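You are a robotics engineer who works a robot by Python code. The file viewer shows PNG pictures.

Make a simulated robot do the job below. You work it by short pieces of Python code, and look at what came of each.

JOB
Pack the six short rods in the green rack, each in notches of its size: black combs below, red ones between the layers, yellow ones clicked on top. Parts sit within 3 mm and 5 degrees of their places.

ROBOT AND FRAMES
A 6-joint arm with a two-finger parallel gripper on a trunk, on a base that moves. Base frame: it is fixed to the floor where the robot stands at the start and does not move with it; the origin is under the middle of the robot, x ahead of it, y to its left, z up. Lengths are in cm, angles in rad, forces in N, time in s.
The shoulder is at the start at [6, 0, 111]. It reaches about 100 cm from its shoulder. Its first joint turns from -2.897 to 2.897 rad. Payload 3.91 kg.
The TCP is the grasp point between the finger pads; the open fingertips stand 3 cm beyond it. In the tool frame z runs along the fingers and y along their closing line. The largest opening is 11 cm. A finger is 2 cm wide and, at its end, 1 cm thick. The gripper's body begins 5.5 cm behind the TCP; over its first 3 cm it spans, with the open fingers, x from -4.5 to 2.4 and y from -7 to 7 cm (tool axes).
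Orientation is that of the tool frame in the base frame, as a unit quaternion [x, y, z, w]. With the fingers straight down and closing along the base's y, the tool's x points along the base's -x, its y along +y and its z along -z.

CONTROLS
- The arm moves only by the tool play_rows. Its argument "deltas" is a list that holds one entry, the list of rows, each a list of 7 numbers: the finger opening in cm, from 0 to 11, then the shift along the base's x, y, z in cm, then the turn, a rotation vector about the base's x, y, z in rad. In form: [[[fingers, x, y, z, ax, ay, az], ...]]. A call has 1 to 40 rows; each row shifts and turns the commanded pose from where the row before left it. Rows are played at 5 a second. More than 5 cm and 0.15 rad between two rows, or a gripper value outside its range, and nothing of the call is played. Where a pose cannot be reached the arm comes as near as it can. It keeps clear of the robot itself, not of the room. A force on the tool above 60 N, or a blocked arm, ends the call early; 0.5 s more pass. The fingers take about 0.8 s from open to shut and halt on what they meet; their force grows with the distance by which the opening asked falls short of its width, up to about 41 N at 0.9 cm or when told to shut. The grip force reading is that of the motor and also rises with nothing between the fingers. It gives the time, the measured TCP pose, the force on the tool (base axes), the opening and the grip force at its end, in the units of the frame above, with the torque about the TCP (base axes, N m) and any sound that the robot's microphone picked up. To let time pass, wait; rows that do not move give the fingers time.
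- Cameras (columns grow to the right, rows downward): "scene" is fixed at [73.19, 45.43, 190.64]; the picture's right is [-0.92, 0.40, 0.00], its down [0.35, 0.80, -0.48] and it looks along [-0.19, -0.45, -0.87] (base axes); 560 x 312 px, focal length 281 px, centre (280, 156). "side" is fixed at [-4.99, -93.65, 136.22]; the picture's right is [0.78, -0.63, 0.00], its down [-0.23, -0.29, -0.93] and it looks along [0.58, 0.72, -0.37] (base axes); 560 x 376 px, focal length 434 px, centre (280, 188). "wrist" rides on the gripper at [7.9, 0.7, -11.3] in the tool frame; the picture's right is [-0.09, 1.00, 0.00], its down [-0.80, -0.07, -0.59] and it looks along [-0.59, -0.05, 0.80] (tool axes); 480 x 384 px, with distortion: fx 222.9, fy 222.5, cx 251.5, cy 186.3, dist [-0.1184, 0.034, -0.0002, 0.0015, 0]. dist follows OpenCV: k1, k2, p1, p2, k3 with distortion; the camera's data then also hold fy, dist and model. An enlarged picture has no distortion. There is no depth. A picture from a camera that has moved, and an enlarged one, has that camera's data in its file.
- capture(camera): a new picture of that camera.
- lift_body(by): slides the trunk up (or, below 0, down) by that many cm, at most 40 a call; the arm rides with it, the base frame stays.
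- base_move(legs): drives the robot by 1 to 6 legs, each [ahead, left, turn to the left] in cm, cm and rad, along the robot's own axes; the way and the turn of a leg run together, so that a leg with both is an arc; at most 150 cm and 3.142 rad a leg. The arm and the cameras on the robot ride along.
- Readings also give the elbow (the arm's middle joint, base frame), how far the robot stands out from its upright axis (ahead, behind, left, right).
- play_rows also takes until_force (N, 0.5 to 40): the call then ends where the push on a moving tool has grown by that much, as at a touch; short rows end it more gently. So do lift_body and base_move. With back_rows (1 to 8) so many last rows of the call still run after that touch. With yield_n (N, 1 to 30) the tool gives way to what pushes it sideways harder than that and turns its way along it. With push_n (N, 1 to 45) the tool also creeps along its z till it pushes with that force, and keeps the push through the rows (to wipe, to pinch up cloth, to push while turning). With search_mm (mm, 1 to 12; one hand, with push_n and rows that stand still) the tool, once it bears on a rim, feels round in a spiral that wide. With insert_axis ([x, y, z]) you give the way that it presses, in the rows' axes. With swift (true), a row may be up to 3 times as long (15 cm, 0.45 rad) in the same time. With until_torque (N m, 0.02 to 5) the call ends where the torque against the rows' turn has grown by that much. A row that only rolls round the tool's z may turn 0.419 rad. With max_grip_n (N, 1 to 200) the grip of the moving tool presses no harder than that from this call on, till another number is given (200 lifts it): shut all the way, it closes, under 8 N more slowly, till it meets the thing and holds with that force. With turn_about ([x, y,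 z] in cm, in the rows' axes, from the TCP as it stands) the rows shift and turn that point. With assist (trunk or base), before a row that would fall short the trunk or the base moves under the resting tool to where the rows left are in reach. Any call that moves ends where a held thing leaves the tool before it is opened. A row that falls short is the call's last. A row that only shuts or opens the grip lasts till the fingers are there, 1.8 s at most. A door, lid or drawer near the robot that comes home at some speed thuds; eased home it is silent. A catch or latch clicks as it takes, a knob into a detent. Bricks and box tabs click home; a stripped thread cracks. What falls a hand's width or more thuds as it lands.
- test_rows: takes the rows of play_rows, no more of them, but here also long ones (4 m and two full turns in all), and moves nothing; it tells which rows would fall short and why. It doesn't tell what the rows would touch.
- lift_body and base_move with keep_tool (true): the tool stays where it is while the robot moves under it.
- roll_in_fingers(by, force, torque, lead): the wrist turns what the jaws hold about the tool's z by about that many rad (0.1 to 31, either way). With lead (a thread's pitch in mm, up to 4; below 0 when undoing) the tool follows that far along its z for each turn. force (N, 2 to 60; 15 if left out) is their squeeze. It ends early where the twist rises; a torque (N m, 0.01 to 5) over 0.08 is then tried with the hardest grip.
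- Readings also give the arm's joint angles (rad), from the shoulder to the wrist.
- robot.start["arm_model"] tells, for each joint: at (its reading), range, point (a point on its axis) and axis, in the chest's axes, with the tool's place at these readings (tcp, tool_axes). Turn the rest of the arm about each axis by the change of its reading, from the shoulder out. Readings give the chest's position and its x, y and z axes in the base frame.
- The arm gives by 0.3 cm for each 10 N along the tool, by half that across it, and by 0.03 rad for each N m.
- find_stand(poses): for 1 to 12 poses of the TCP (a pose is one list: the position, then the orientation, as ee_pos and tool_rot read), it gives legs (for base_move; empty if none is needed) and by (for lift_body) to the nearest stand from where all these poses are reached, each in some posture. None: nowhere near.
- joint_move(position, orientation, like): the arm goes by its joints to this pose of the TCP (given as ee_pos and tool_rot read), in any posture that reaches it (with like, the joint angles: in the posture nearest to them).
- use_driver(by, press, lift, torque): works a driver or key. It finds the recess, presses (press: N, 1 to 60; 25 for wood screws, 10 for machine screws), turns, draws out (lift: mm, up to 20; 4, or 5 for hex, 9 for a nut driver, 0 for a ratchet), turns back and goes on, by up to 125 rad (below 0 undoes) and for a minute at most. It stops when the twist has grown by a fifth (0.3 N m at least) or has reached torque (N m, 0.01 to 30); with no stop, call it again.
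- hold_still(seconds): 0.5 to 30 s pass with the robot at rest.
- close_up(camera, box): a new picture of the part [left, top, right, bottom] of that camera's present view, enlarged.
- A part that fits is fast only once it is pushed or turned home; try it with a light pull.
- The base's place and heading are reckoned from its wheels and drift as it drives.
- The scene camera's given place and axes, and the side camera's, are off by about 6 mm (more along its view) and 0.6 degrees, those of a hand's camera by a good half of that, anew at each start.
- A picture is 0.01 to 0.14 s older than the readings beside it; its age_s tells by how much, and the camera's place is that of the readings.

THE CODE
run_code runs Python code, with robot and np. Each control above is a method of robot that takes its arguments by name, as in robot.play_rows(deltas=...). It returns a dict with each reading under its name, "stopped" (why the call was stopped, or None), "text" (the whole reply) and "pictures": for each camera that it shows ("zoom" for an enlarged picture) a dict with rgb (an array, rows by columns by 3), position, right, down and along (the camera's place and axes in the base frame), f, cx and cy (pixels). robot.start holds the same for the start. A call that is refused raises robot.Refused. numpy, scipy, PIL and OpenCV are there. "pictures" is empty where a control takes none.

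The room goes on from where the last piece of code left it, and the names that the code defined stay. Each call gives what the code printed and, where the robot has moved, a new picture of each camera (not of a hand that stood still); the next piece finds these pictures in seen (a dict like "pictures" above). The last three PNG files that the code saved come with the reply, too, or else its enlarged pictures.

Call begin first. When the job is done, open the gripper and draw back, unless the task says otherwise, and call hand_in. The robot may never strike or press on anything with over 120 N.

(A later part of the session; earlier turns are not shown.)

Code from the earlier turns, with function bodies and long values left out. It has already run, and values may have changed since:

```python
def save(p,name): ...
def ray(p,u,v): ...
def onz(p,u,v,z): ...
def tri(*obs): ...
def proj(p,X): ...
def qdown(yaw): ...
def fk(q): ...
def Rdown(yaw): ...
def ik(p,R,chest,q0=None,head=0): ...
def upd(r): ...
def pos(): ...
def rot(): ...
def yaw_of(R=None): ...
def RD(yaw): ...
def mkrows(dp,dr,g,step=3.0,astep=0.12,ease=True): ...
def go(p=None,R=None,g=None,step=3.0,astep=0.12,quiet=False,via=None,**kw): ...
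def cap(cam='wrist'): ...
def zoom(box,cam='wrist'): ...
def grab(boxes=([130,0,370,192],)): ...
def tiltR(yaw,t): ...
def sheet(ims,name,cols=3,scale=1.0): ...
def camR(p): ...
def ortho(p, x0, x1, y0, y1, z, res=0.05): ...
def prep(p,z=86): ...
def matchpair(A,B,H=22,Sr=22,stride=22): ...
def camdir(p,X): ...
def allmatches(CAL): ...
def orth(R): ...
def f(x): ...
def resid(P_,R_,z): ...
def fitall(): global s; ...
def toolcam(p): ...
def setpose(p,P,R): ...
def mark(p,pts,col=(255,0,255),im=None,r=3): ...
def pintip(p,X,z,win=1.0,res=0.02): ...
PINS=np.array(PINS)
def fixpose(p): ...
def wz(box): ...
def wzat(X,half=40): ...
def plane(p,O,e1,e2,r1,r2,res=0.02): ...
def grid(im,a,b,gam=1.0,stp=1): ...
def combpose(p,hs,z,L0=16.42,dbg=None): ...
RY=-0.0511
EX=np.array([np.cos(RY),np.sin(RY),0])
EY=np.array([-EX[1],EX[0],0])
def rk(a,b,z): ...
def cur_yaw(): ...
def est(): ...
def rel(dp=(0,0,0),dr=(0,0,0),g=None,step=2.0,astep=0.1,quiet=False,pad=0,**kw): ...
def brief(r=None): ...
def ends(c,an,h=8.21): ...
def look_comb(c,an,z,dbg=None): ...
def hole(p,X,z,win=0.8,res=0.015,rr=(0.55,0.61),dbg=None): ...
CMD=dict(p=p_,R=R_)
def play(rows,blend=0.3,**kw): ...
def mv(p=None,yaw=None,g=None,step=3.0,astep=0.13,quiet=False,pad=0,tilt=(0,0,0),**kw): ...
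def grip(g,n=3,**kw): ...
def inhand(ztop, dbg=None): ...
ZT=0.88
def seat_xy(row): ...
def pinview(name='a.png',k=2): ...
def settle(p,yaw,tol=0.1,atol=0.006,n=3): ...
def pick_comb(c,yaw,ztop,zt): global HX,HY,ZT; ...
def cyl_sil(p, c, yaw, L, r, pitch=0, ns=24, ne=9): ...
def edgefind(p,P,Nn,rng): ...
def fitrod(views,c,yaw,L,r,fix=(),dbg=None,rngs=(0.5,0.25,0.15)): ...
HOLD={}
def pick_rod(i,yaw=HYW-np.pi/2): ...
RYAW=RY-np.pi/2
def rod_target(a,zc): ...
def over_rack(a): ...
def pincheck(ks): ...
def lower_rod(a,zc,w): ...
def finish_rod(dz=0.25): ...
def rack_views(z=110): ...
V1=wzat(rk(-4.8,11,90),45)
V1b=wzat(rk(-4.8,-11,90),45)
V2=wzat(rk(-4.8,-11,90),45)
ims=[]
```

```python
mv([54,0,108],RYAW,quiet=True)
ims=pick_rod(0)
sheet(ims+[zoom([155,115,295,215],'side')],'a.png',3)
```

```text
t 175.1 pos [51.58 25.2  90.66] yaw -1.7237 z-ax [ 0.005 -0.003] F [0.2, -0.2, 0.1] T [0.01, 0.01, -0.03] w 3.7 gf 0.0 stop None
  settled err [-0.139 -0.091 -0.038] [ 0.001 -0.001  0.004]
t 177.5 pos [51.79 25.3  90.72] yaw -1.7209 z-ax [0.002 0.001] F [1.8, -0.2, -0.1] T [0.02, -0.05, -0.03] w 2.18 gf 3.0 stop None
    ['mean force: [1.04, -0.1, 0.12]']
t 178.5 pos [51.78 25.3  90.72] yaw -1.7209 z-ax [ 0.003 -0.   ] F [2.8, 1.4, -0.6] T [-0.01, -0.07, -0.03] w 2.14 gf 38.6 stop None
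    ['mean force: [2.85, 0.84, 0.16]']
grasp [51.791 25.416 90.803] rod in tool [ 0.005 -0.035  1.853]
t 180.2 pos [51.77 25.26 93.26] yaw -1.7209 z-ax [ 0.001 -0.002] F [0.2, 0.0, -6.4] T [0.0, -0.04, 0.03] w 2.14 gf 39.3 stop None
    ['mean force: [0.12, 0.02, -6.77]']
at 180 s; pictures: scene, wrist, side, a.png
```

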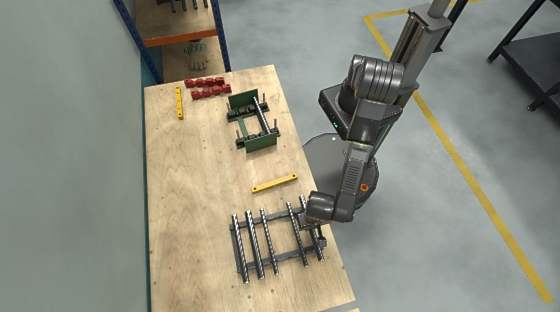

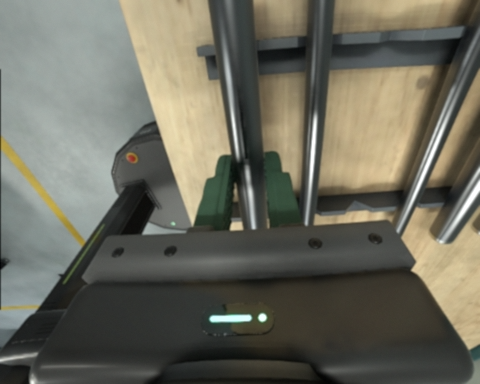

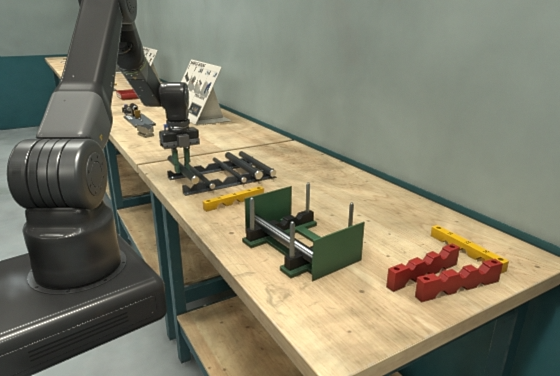

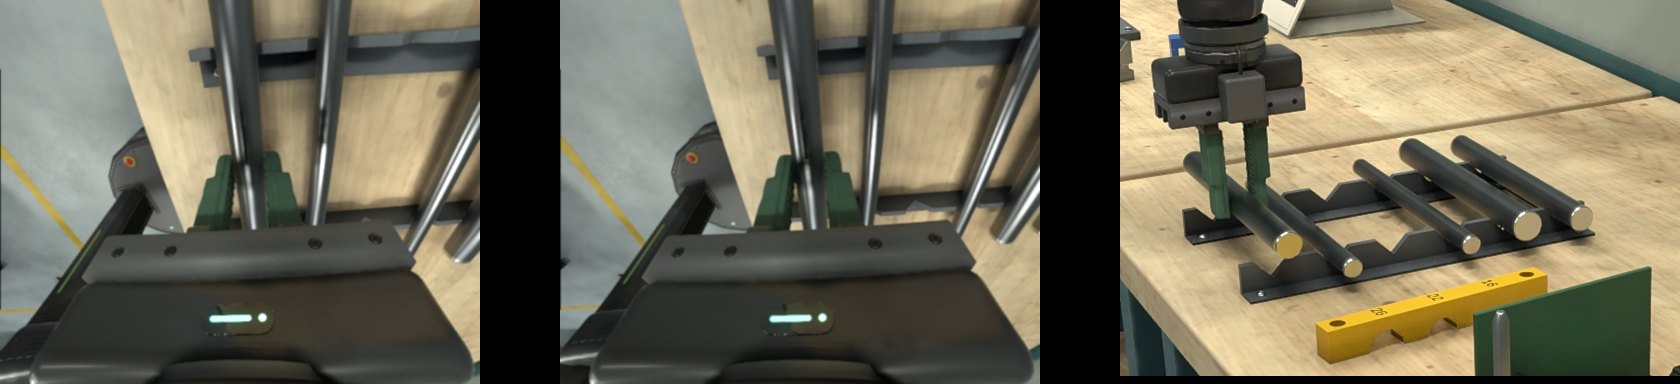

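```python
over_rack(0);pincheck([2,3])
lower_rod(0,89.8,5)
sheet([cap(),zoom([235,160,385,280],'side'),zoom([210,80,300,160],'scene')],'a.png',3)
```

```text
t 189.2 pos [ 54.64 -27.32  99.5 ] yaw -1.6189 z-ax [0.    0.003] F [-0.7, -0.2, -5.7] T [-0.02, 0.0, 0.02] w 2.14 gf 39.1 stop None
    ['mean force: [0.3, -0.42, -6.55]']
  settled err [ 0.02  -0.    -0.025] [0.003 0.001 0.003]
pin 2 (np.float64(-0.07887401904412289), np.float64(-0.024060114709373016))
pin 3 (np.float64(-0.006922280944875523), np.float64(-0.06043245838554114))
t 192.8 pos [ 54.41 -27.39  92.56] yaw -1.6161 z-ax [0.    0.003] F [0.2, -0.7, -6.8] T [0.0, 0.02, 0.03] w 2.14 gf 39.5 stop None
    ['mean force: [-0.13, -0.19, -6.72]']
  settled err [-0.046 -0.072 -0.038] [ 0.003 -0.001  0.005]
t 195.0 pos [ 54.56 -27.28  91.79] yaw -1.6203 z-ax [0.    0.003] F [0.6, 0.6, -7.4] T [-0.01, 0.04, 0.02] w 2.14 gf 39.4 stop stopped in row 8: the force on the tool changed by as much as was asked; the commanded pose now lies on the row's line, as far along as the tool got
    ["stopped in row 8: the force on the tool changed by as much as was asked; the commanded pose now lies on the row's line, as far along as the tool got"]
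rod centre in rack -0.020169013776942375 0.026516527258660907 90.0126706281761
t 195.6 pos [ 54.56 -27.28  91.8 ] yaw -1.6203 z-ax [0.    0.003] F [-0.1, -0.7, -7.9] T [0.0, 0.01, 0.0] w 2.14 gf 39.0 stop None
    ['mean force: [0.09, -0.28, -7.22]']
at 196 s; pictures: scene, wrist, side, a.png
```

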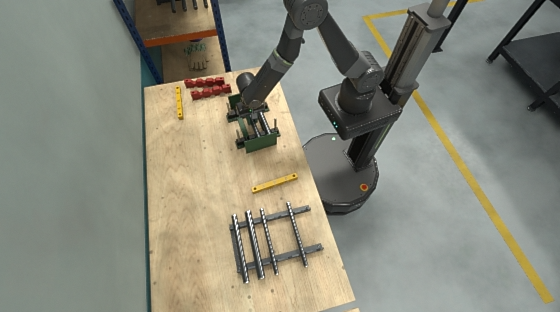

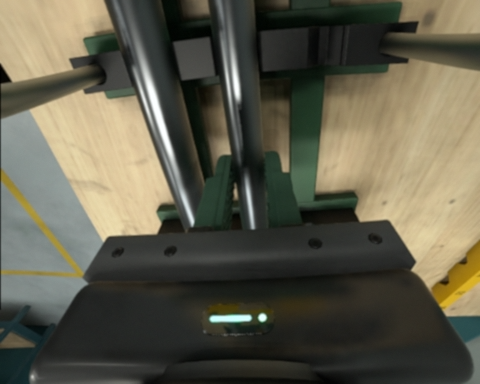

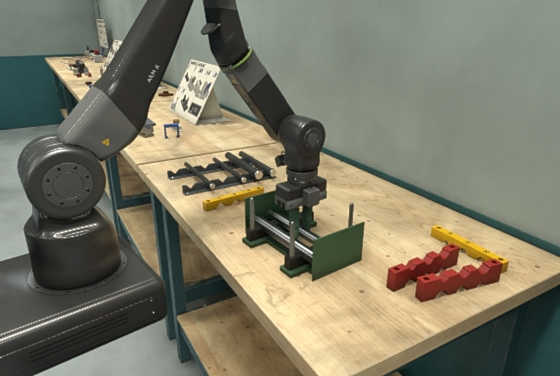

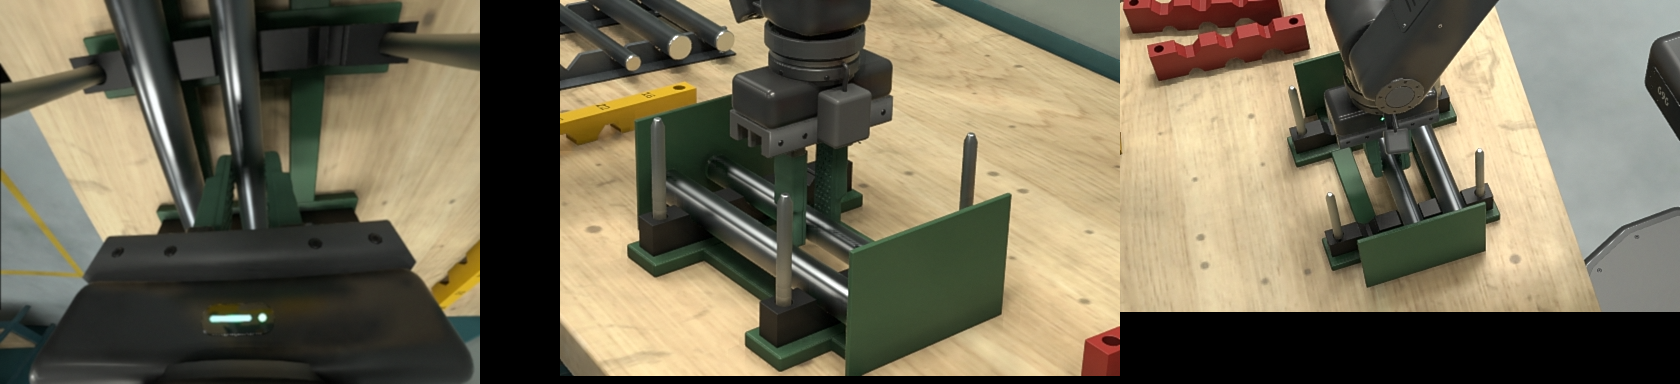

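```python
finish_rod(0.3)
mv([56,0,106],RYAW,quiet=True)
ims=pick_rod(1)
sheet(ims+[zoom([155,115,295,215],'side')],'a.png',3)
```

```text
t 197.0 pos [ 54.57 -27.3   91.77] yaw -1.6217 z-ax [0.001 0.001] F [1.3, 3.3, 1.9] T [0.11, -0.01, 0.1] w 2.14 gf 39.2 stop None
    ['mean force: [0.73, 1.98, 1.93]']
rod centre in rack -0.0014753853856320919 0.005749625758169563 89.98732583424025
t 198.6 pos [ 54.54 -27.29  91.91] yaw -1.6203 z-ax [-0.001  0.004] F [-0.3, 0.8, -0.6] T [0.04, 0.0, 0.02] w 3.15 gf 0.1 stop None
    ['mean force: [0.13, 0.03, -1.18]']
t 201.5 pos [ 54.58 -26.97 104.69] yaw -1.6203 z-ax [-0.001  0.004] F [0.1, 0.6, -0.7] T [-0.01, 0.03, 0.02] w 3.15 gf 0.1 stop None
t 210.6 pos [56.69 24.6  90.31] yaw -1.7237 z-ax [ 0.005 -0.003] F [-0.3, 0.7, -1.1] T [0.02, 0.03, -0.02] w 3.15 gf 0.1 stop None
  settled err [-0.01  -0.048 -0.07 ] [ 0.006  0.004 -0.002]
t 212.7 pos [56.79 24.54 90.31] yaw -1.7237 z-ax [0.    0.003] F [1.4, -0.9, -0.4] T [-0.04, -0.06, 0.04] w 1.59 gf 6.0 stop None
    ['mean force: [0.98, -0.17, 0.01]']
t 213.9 pos [56.78 24.57 90.33] yaw -1.7222 z-ax [-0.002 -0.001] F [1.8, -1.1, -0.4] T [0.03, -0.06, -0.01] w 1.58 gf 39.5 stop None
    ['mean force: [1.64, -0.94, -0.09]']
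grasp [56.847 24.653 90.399] rod in tool [0.002 0.047 1.899]
t 216.0 pos [56.87 24.65 93.  ] yaw -1.7222 z-ax [-0.003 -0.003] F [-0.1, 0.9, -4.2] T [0.01, 0.0, -0.02] w 1.58 gf 39.9 stop None
    ['mean force: [0.19, -0.26, -3.87]']
at 216 s; pictures: scene, wrist, side, a.png
```

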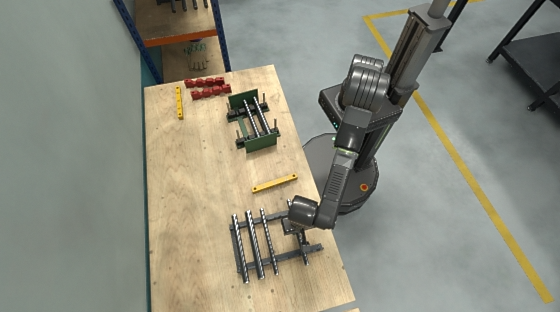

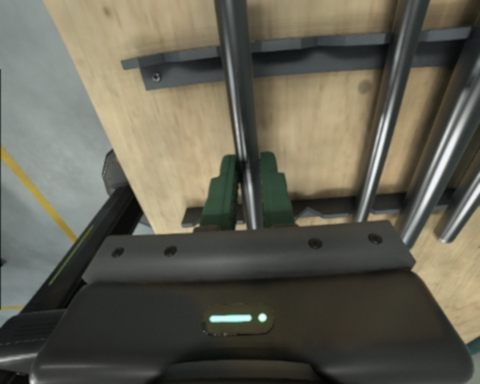

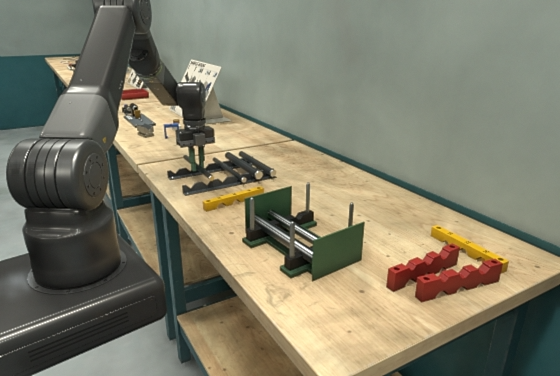

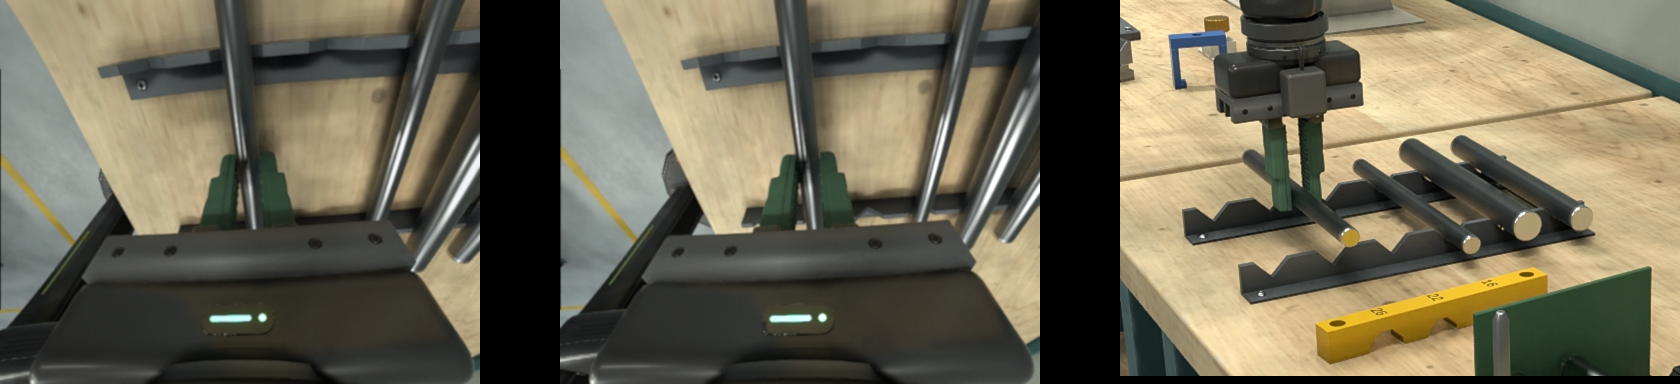

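```python
over_rack(4.8);pincheck([3])
lower_rod(4.8,89.85,4)
sheet([cap(),zoom([235,160,385,280],'side'),zoom([210,80,300,160],'scene')],'a.png',3)
```

```text
t 224.9 pos [ 59.42 -27.43  99.62] yaw -1.6245 z-ax [-0.001  0.002] F [-0.7, 0.8, -3.0] T [-0.01, 0.0, -0.01] w 1.58 gf 39.6 stop None
    ['mean force: [0.12, 0.23, -4.31]']
  settled err [0.091 0.003 0.092] [-0.001  0.002 -0.002]
pin 3 (np.float64(0.03609017206405384), np.float64(-0.1183110285661775))
t 229.6 pos [ 59.28 -27.44  92.66] yaw -1.6217 z-ax [ 0.003 -0.003] F [-0.4, 0.1, -4.0] T [0.0, 0.04, -0.02] w 1.58 gf 39.6 stop None
    ['mean force: [-0.08, -0.01, -3.68]']
  settled err [ 0.071 -0.068  0.011] [ 0.     0.005 -0.001]
t 232.9 pos [ 59.4  -27.61  91.76] yaw -1.6217 z-ax [-0.006  0.   ] F [-0.8, 0.0, -4.1] T [0.0, -0.01, -0.03] w 1.58 gf 39.8 stop stopped in row 9: the force on the tool changed by as much as was asked; the commanded pose now lies on the row's line, as far along as the tool got
    ["stopped in row 9: the force on the tool changed by as much as was asked; the commanded pose now lies on the row's line, as far along as the tool got"]
rod centre in rack 4.87147864810253 -0.11008590023553666 89.90435191236406
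t 233.5 pos [ 59.45 -27.63  91.81] yaw -1.6217 z-ax [-0.006  0.   ] F [-1.4, 0.9, -2.5] T [-0.02, 0.04, 0.01] w 1.58 gf 39.6 stop None
    ['mean force: [-0.29, 0.33, -3.61]']
at 234 s; pictures: scene, wrist, side, a.png
```

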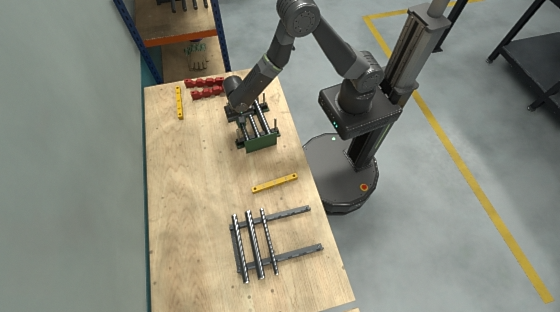

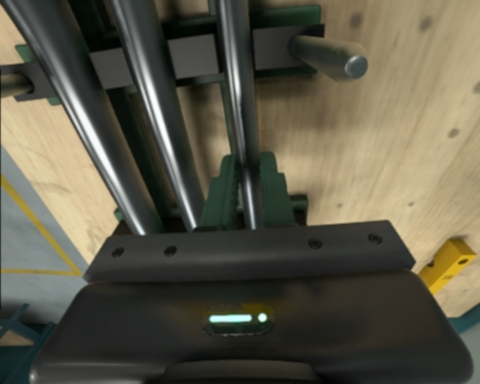

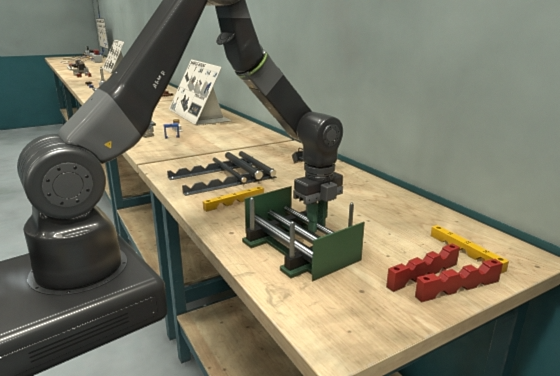

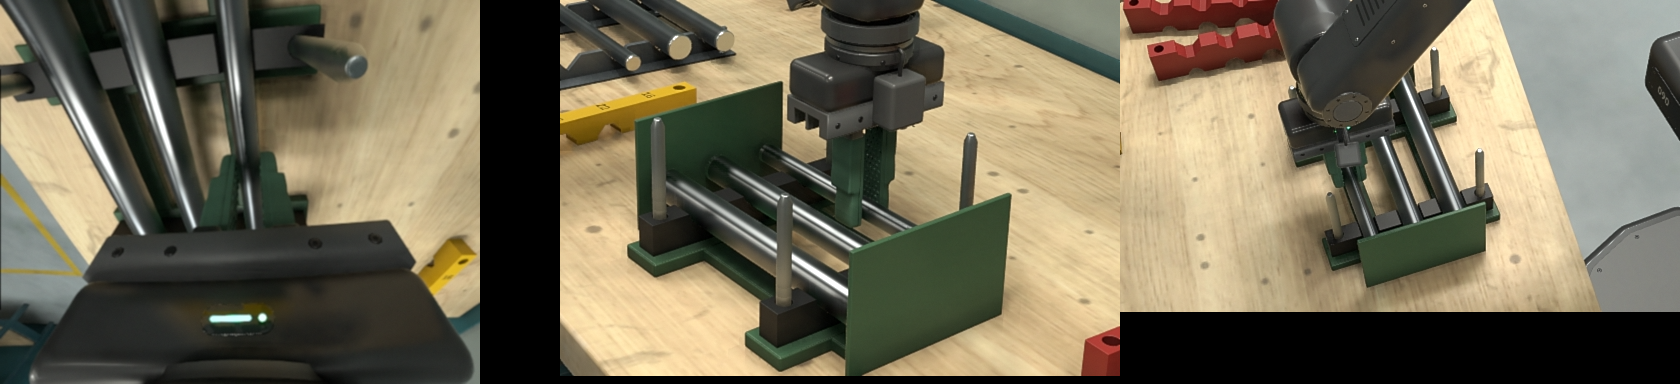

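```python
rel(0.05*EY,quiet=True)
finish_rod(0.2)
def endviews(zc,zt=105):
    out=[];V=[]
    for sg in (1,-1):
        mv(rk(-0.9,sg*11.6-8.45,zt),RYAW,g=5,quiet=True)
        p=wz([150,0,330,100]);V.append(p)
        im,a,b=plane(p,rk(0,0,zc),EX,EY,(-8,8),(sg*11.6+2.6,sg*11.6-2.6),0.0125);out.append(grid(im,a,b,0.7))
    return out,V
ims,V=endviews(89.85)
sheet(ims,'a.png',1)
```

```text
t 234.9 pos [ 59.4  -27.6   91.76] yaw -1.6217 z-ax [-0.006  0.   ] F [-1.1, -0.7, -1.8] T [-0.07, 0.02, -0.08] w 1.58 gf 39.9 stop None
    ['mean force: [-1.21, -0.47, -1.79]']
rod centre in rack 4.929085410532766 -0.03286916368716258 89.88581693276323
t 236.3 pos [ 59.38 -27.54  91.71] yaw -1.6245 z-ax [-0.006  0.   ] F [0.7, -1.0, 0.5] T [0.0, -0.02, -0.04] w 2.56 gf 0.0 stop None
    ['mean force: [-0.35, -0.05, 0.14]']
t 239.1 pos [ 59.62 -27.61 105.02] yaw -1.6232 z-ax [-0.006  0.003] F [-0.8, 0.4, 0.1] T [0.01, -0.02, 0.01] w 2.56 gf 0.0 stop None
at 243 s; pictures: scene, wrist, side, a.png
```

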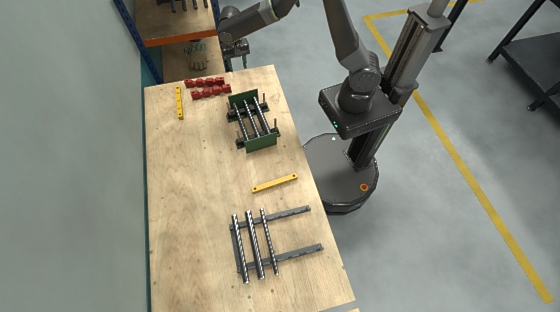

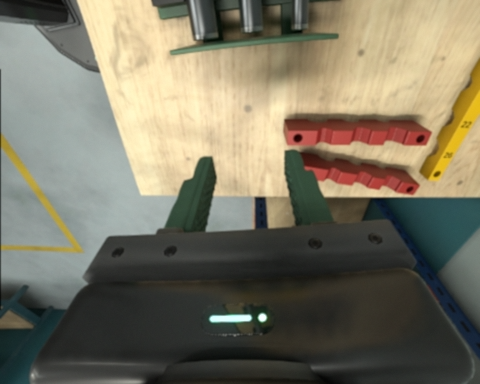

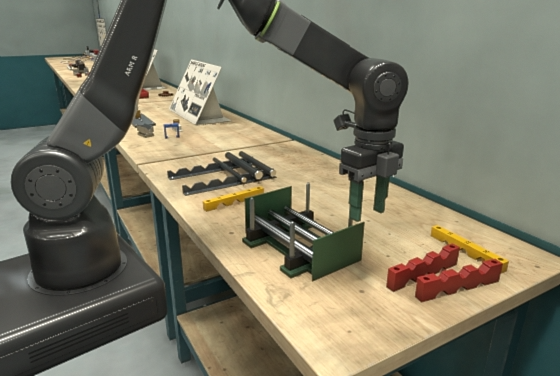

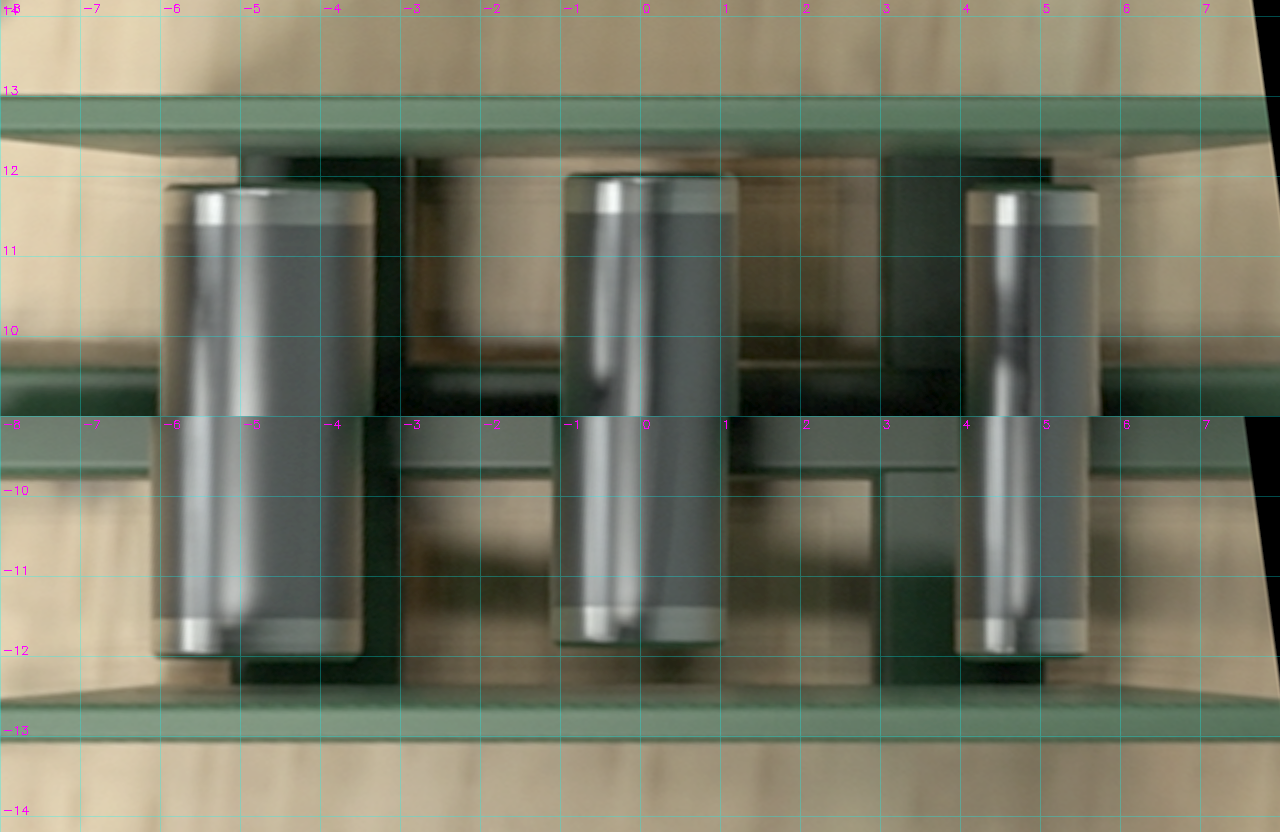

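```python
mv([66.16,-52.2,106],-0.1224,g=4.2,quiet=True)
mv([66.16,-52.2,98.5],-0.1224)
dbg=[];cb,ab=look_comb([66.16,-52.2],-0.1224,90.3,dbg);sheet(dbg,'a.png',3)
```

```text
t 247.0 pos [ 66.14 -52.32  98.52] yaw -0.1241 z-ax [0.    0.006] F [-0.1, 1.0, 0.8] T [0.02, 0.0, -0.02] w 4.27 gf 0.0 stop None
comb c [ 66.302 -52.134  90.355] ang -0.1234 scores 3.60 3.54 tcp [ 66.14  -52.245  98.541] rel(tool) [-0.152  0.081  8.187] dyaw 0.0007
at 247 s; pictures: scene, wrist, side, a.png
```

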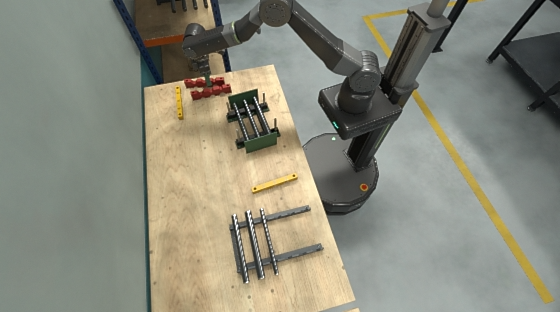

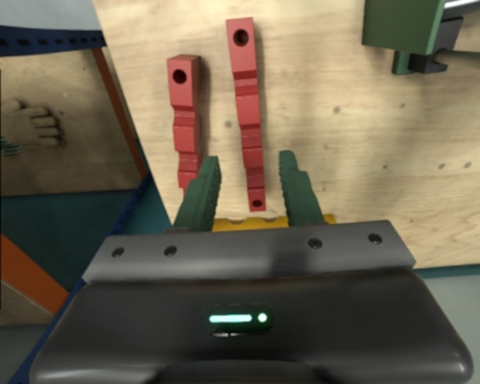

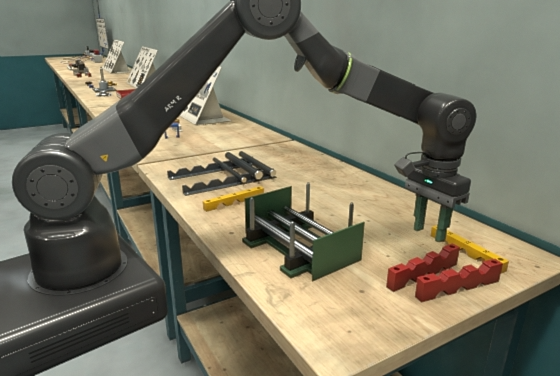

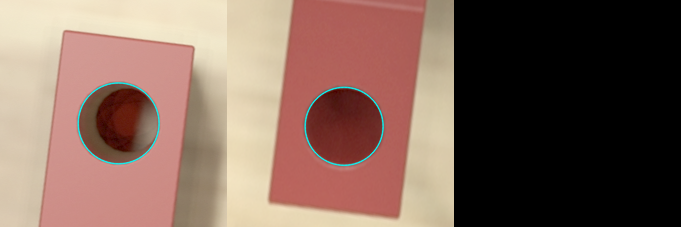

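```python
CH=4.25
dbg=pick_comb([66.24,-52.17],-0.123,90.3,90.65)
mv([66.24,-52.17,107.5],-0.123,quiet=True)
t=seat_xy(1)
mv([t[0],t[1],107.5],RY,quiet=True)
mv([t[0],t[1],102.8],RY,step=1.5)
ims=pinview(k=2);ims.append(zoom([235,160,345,235],'side'))
sheet(ims+dbg,'a.png',3)
```

```text
t 249.2 pos [ 66.25 -52.26  90.46] yaw -0.1241 z-ax [-0.006  0.   ] F [0.5, -0.4, -0.3] T [0.01, -0.01, -0.01] w 4.27 gf 0.1 stop None
  settled err [ 0.122 -0.019 -0.097] [-0.001  0.006 -0.001]
t 250.6 pos [ 66.28 -52.28  90.46] yaw -0.1241 z-ax [0. 0.] F [1.1, 0.1, 0.5] T [0.05, 0.01, 0.03] w 1.98 gf 4.3 stop None
    ['mean force: [-0.03, 0.27, 0.2]']
t 251.8 pos [ 66.31 -52.18  90.55] yaw -0.1241 z-ax [-0.002  0.   ] F [0.3, 0.4, 0.0] T [0.01, -0.13, 0.02] w 1.97 gf 40.8 stop None
    ['mean force: [-0.14, -0.09, 0.28]']
grasp [ 66.343 -52.158  90.565]
in hand: hole [8.284 0.006 0.265] r 0.609 sc 3.70
t 253.0 pos [ 66.31 -52.23  93.68] yaw -0.1241 z-ax [-0.002  0.   ] F [-0.2, 0.0, -0.6] T [-0.02, -0.01, 0.01] w 1.97 gf 40.4 stop None
in hand: hole [8.287 0.019 0.265] r 0.624 sc 3.31
t 259.4 pos [ 54.89 -19.54 102.82] yaw -0.0440 z-ax [-0.    -0.006] F [0.6, 0.0, -1.6] T [0.01, -0.01, 0.04] w 1.97 gf 40.4 stop None
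tcp [ 54.934 -19.489 102.832] hole bottom [ 46.659 -19.15   98.313] pin seen None pin-hole None
at 259 s; pictures: scene, wrist, side, a.png
```

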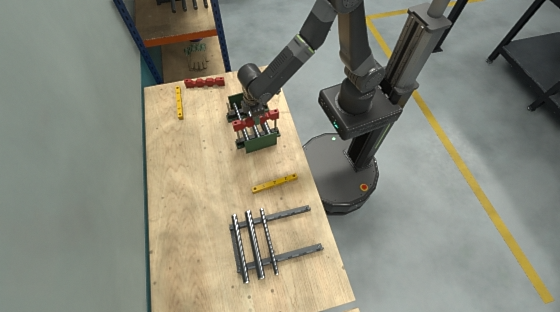

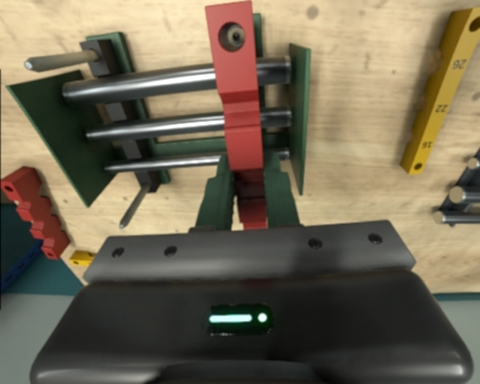

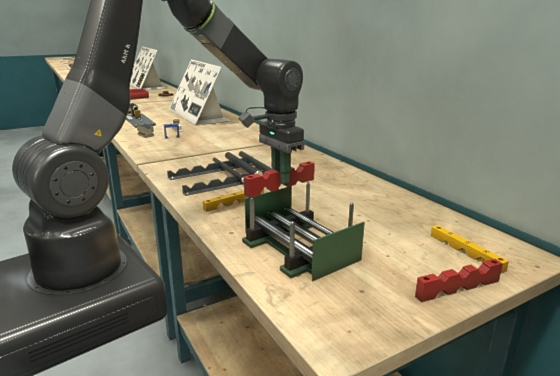

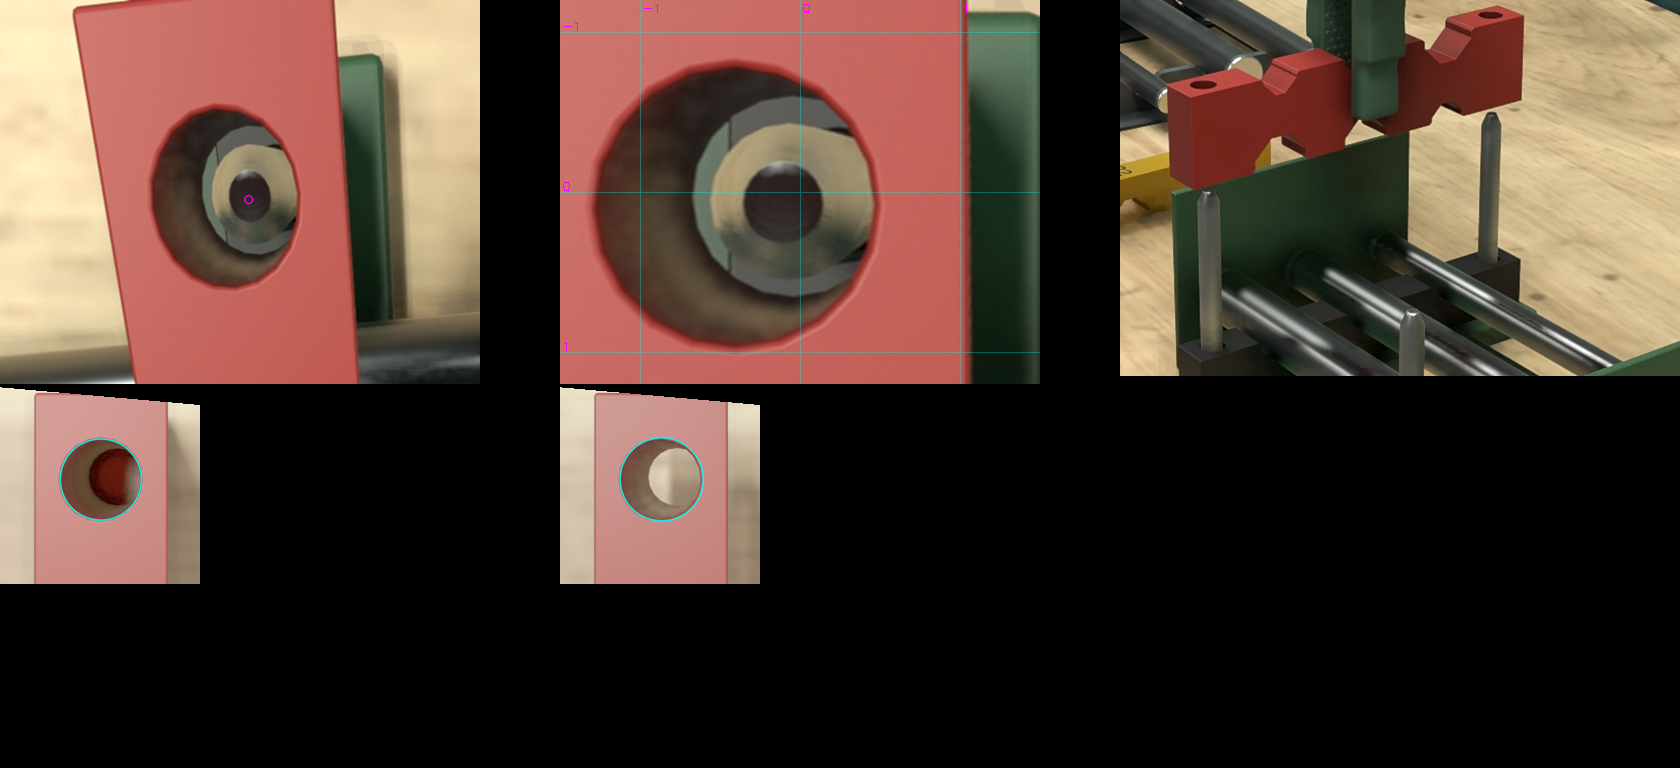

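```python
def slide_down(k,zseat,corr=(0,0),dyaw=0):
    rel(corr[0]*EX+corr[1]*EY+np.array([0,0,-0.3]),(0,0,dyaw),quiet=True)
    r=rel([0,0,-2.6],step=0.5,until_force=8,pad=2)
    ims=pinview(k=k)
    if not r['stopped']:
        r=rel([0,0,zseat+0.8-CMD['p'][2]],step=0.5,until_force=8,pad=2)
        if not r['stopped']: r=rel([0,0,-1.4],step=0.15,until_force=4)
    print(est()[0],'comb bottom',est()[0][2]-ZT-CH)
    return ims
ims=slide_down(2,94.35,(0.04,-0.1),-0.003)
ims.append(zoom([235,175,330,255],'side'))
sheet(ims,'a.png',3)
```

```text
t 261.9 pos [ 54.92 -19.63  99.88] yaw -0.0520 z-ax [-0.002 -0.004] F [0.2, -0.2, -0.8] T [0.0, 0.03, -0.01] w 1.97 gf 40.7 stop None
    ['mean force: [0.01, 0.21, -1.82]']
tcp [ 54.949 -19.609  99.933] hole bottom [ 46.671 -19.194  95.426] pin seen [ 46.736 -18.791  97.393] pin-hole [0.065 0.403 1.967]
t 264.7 pos [ 54.99 -19.63  95.21] yaw -0.0520 z-ax [-0.002 -0.004] F [-0.3, -0.3, -1.1] T [-0.03, 0.02, -0.05] w 1.97 gf 40.6 stop None
    ['mean force: [0.11, 0.35, -1.24]']
t 266.9 pos [ 55.04 -19.8   94.32] yaw -0.0520 z-ax [-0.    -0.002] F [-0.2, -0.1, -0.5] T [0.0, 0.09, 0.01] w 1.97 gf 40.6 stop stopped in row 8: the force on the tool changed by as much as was asked; the commanded pose now lies on the row's line, as far along as the tool got
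    ["stopped in row 8: the force on the tool changed by as much as was asked; the commanded pose now lies on the row's line, as far along as the tool got"]
[ 55.116 -19.783  94.362] comb bottom 89.84717284229025
at 267 s; pictures: scene, wrist, side, a.png
```

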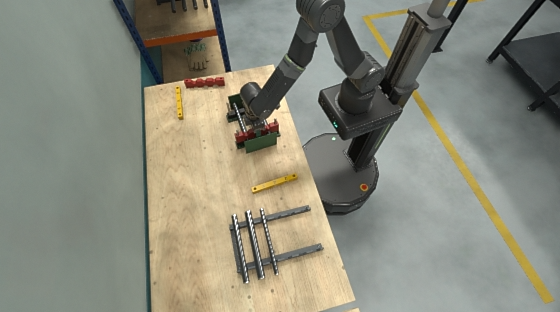

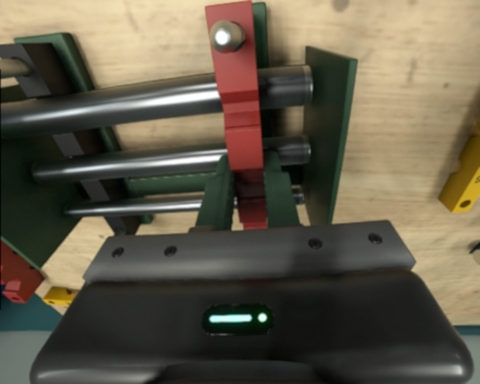

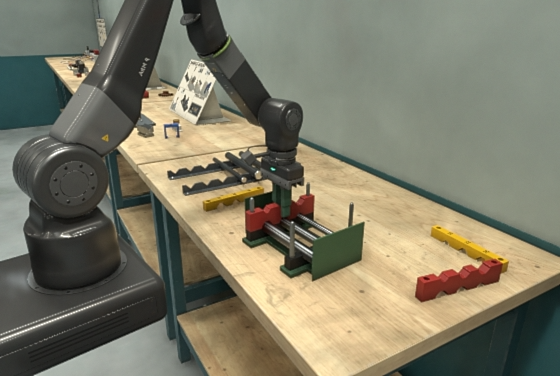

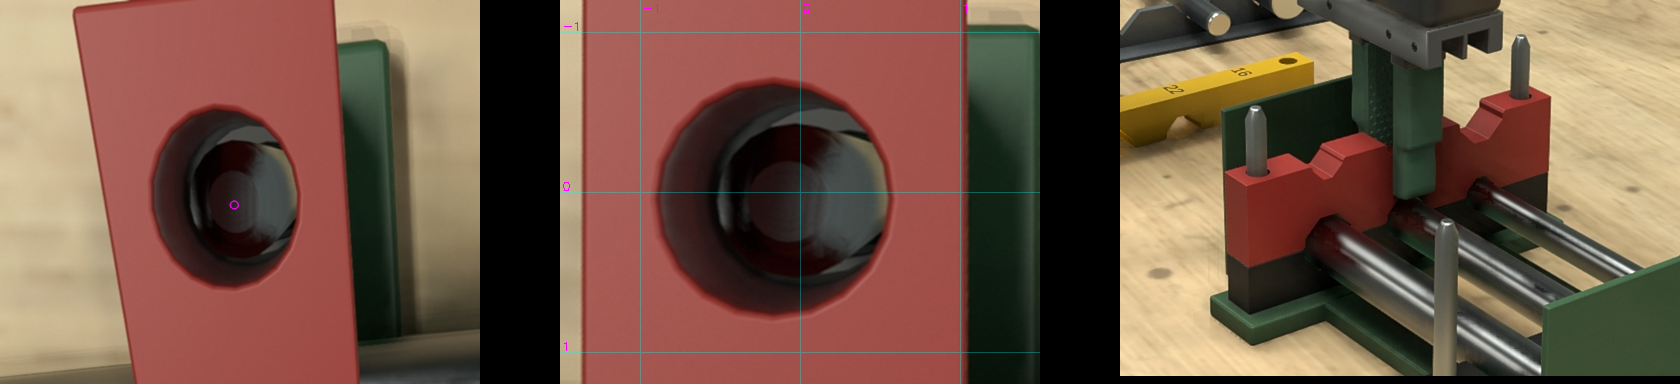

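```python
grip(3.6,3)
rel([0,0,11],step=2.5)
mv([67.45,-59.22,106],-0.311,g=4.2,quiet=True)
mv([67.45,-59.22,98.5],-0.311)
dbg=[];cb,ab=look_comb([67.45,-59.22],-0.311,90.3,dbg);sheet(dbg+[zoom([235,175,330,255],'side')],'a.png',3)
```

```text
t 268.0 pos [ 55.01 -19.8   94.29] yaw -0.0520 z-ax [-0.002 -0.002] F [-0.1, 0.5, 0.4] T [0.02, 0.0, -0.04] w 3.58 gf 0.0 stop None
    ['mean force: [0.22, -0.14, -0.29]']
t 270.4 pos [ 55.12 -19.71 105.33] yaw -0.0520 z-ax [-0.002 -0.002] F [0.7, 0.1, -0.9] T [-0.01, 0.03, 0.0] w 3.58 gf 0.0 stop None
t 275.9 pos [ 67.4  -59.31  98.47] yaw -0.3093 z-ax [0.004 0.001] F [-0.8, -0.5, -1.1] T [-0.01, -0.01, 0.03] w 4.19 gf 0.0 stop None
comb c [ 67.409 -59.284  90.321] ang -0.3127 scores 3.70 3.59 tcp [ 67.416 -59.222  98.466] rel(tool) [ 0.013 -0.087  8.145] dyaw -0.0039
at 276 s; pictures: scene, wrist, side, a.png
```

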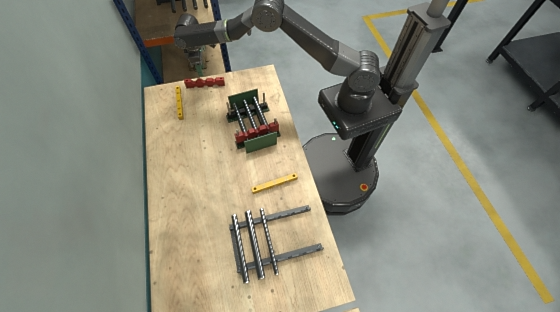

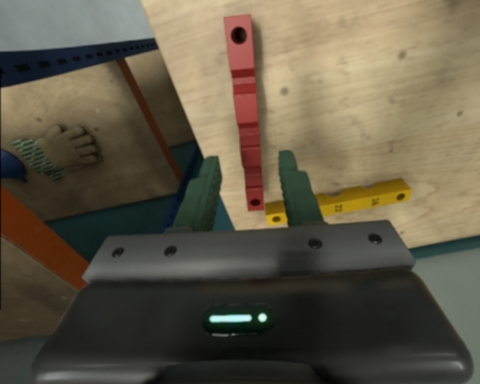

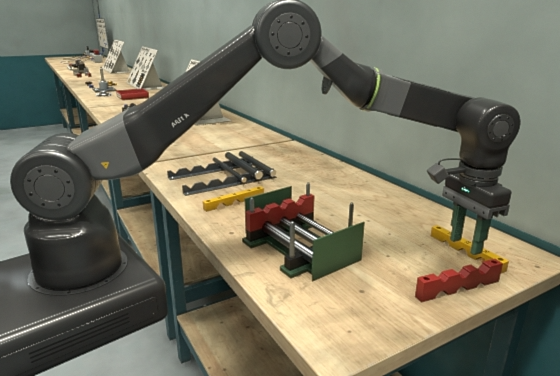

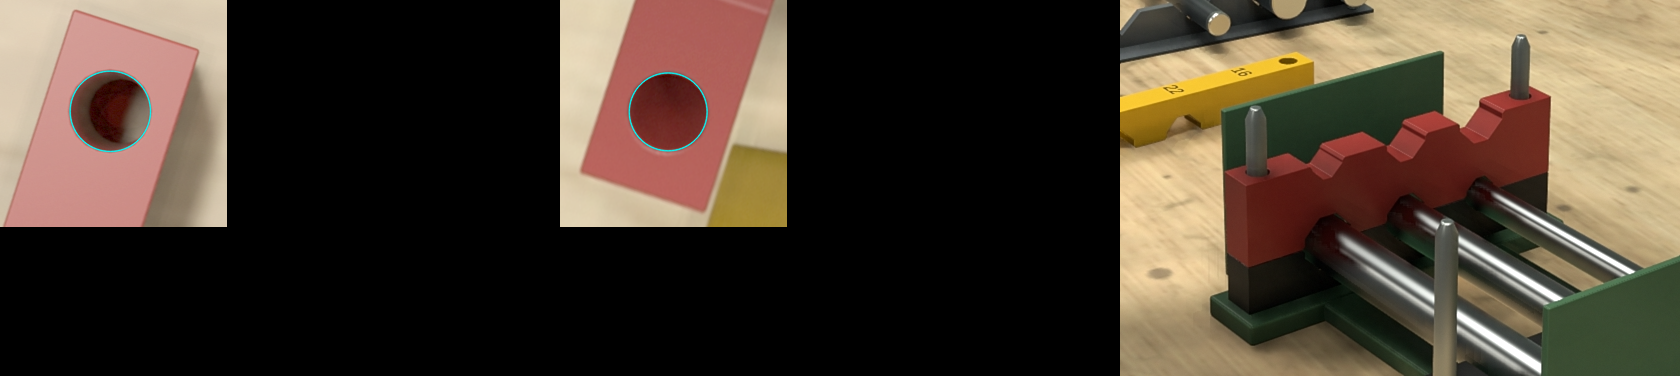

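```python
dbg=pick_comb([67.43,-59.26],-0.312,90.3,90.65)
mv([67.43,-59.26,107.5],-0.312,quiet=True)
t=seat_xy(-1)
mv([t[0],t[1],107.5],RY,quiet=True)
mv([t[0],t[1],102.8],RY,step=1.5)
ims=pinview(k=0);ims.append(zoom([265,180,375,255],'side'))
sheet(ims+dbg,'a.png',3)
```

```text
t 278.3 pos [ 67.63 -59.22  90.75] yaw -0.3132 z-ax [-0.002  0.   ] F [0.3, 0.1, -0.3] T [0.01, 0.01, 0.01] w 4.19 gf 0.1 stop None
  settled err [-0.001 -0.1    0.015] [0.001 0.001 0.001]
t 279.7 pos [ 67.42 -59.34  90.62] yaw -0.3112 z-ax [-0.002  0.   ] F [-0.6, 0.2, -1.3] T [-0.01, 0.03, 0.01] w 2.0 gf 4.5 stop None
    ['mean force: [0.16, 0.16, -0.16]']
t 280.7 pos [ 67.45 -59.36  90.62] yaw -0.3112 z-ax [0. 0.] F [0.3, 0.2, 0.2] T [-0.09, -0.12, 0.0] w 2.01 gf 40.5 stop None
    ['mean force: [0.11, 0.14, 0.33]']
grasp [ 67.438 -59.32   90.646]
in hand: hole [8.115 0.006 0.346] r 0.610 sc 3.72
t 282.0 pos [ 67.14 -59.36  93.68] yaw -0.3093 z-ax [0. 0.] F [-0.3, 0.3, -0.7] T [0.01, 0.0, -0.06] w 2.0 gf 39.8 stop None
in hand: hole [8.121 0.014 0.346] r 0.621 sc 3.41
t 287.7 pos [ 54.17 -34.68 102.62] yaw -0.0520 z-ax [ 0.006 -0.   ] F [-0.6, 0.3, -1.6] T [0.01, 0.02, 0.03] w 2.0 gf 39.8 stop None
tcp [ 54.181 -34.717 102.75 ] hole bottom [ 46.098 -34.293  98.116] pin seen [ 46.468 -34.832  97.404] pin-hole [ 0.369 -0.539 -0.712]
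at 288 s; pictures: scene, wrist, side, a.png
```

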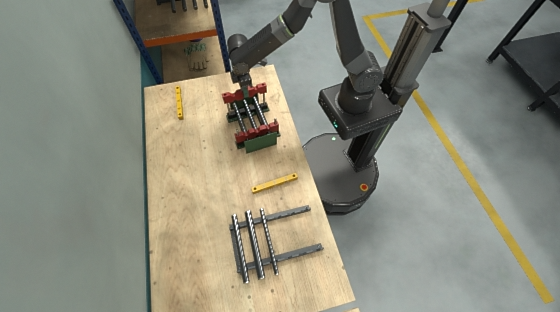

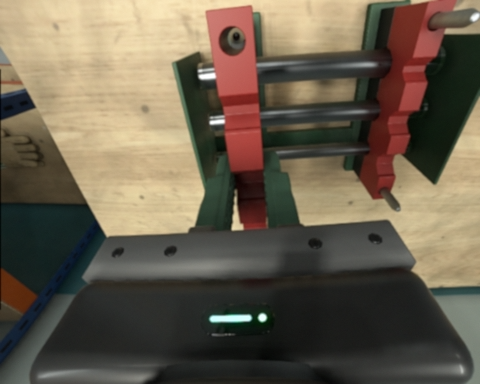

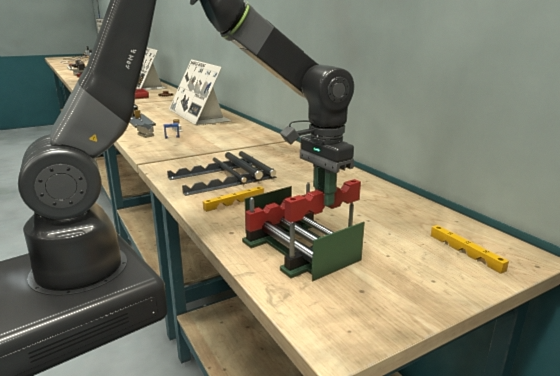

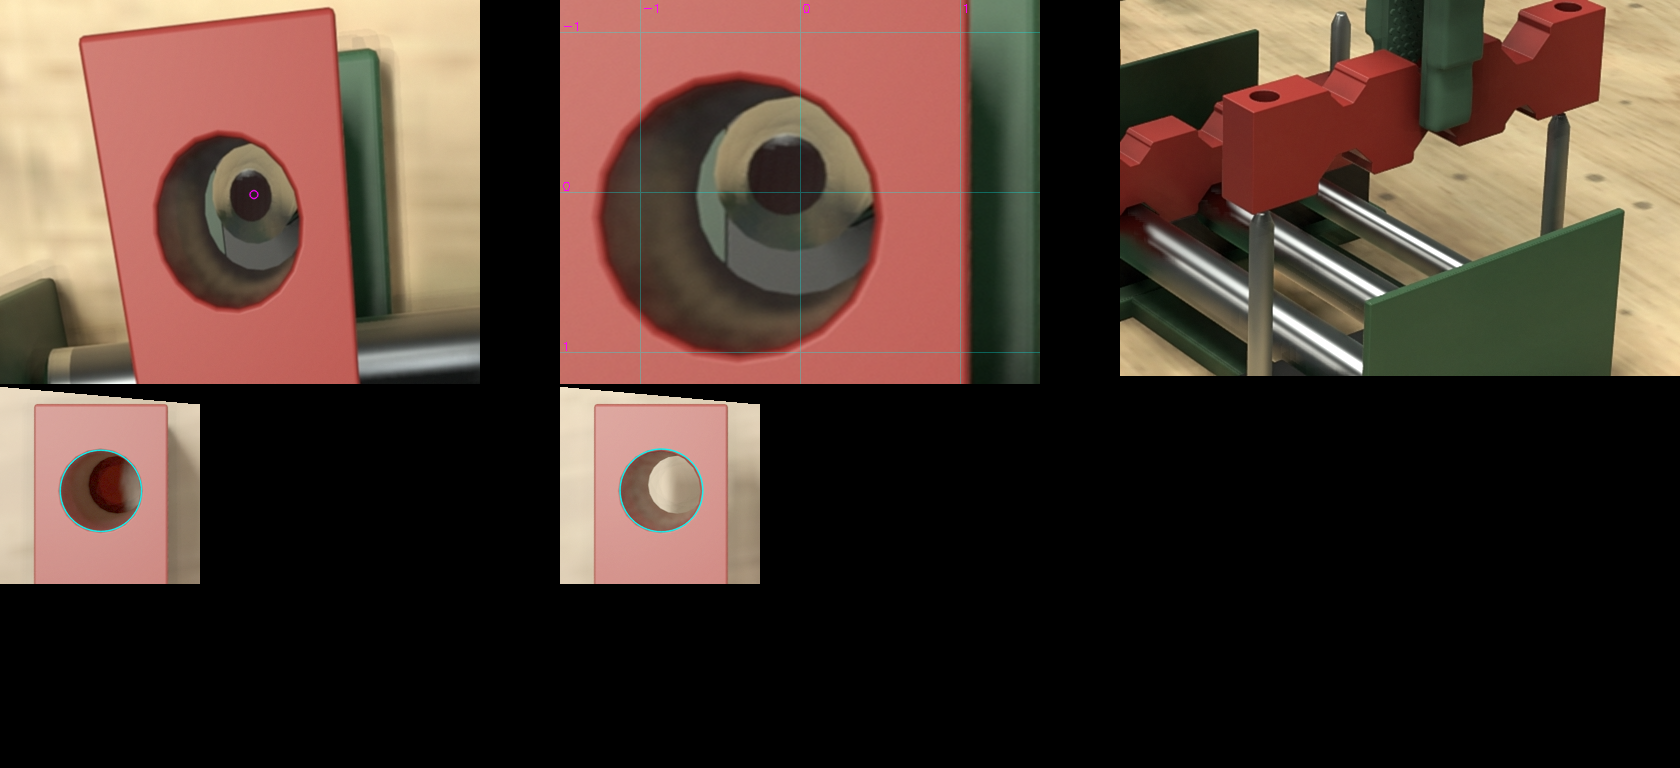

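```python
ims=slide_down(0,94.42,(-0.06,-0.05),0)
ims.append(zoom([265,195,375,280],'side'))
sheet(ims,'a.png',3)
```

```text
t 290.6 pos [ 53.91 -34.91  99.89] yaw -0.0500 z-ax [ 0.002 -0.004] F [0.2, 1.8, -0.7] T [0.13, 0.01, 0.01] w 2.0 gf 40.6 stop None
    ['mean force: [0.13, 0.54, -1.14]']
tcp [ 53.984 -34.83   99.862] hole bottom [ 45.888 -34.446  95.249] pin seen [ 45.958 -34.302  97.404] pin-hole [0.069 0.144 2.155]
t 293.4 pos [ 53.87 -34.82  95.29] yaw -0.0500 z-ax [ 0.002 -0.004] F [2.0, 0.0, -0.8] T [0.02, -0.02, -0.02] w 2.0 gf 40.6 stop None
    ['mean force: [2.95, -0.68, -0.43]']
t 294.5 pos [ 53.92 -34.83  95.15] yaw -0.0500 z-ax [ 0.002 -0.004] F [0.1, -0.2, -1.9] T [-0.03, -0.03, 0.01] w 2.0 gf 40.5 stop stopped in row 3: the force on the tool changed by as much as was asked; the commanded pose now lies on the row's line, as far along as the tool got
    ["stopped in row 3: the force on the tool changed by as much as was asked; the commanded pose now lies on the row's line, as far along as the tool got"]
[ 53.96 -34.77  95.15] comb bottom 90.5537351346308
at 295 s; pictures: scene, wrist, side, a.png
```

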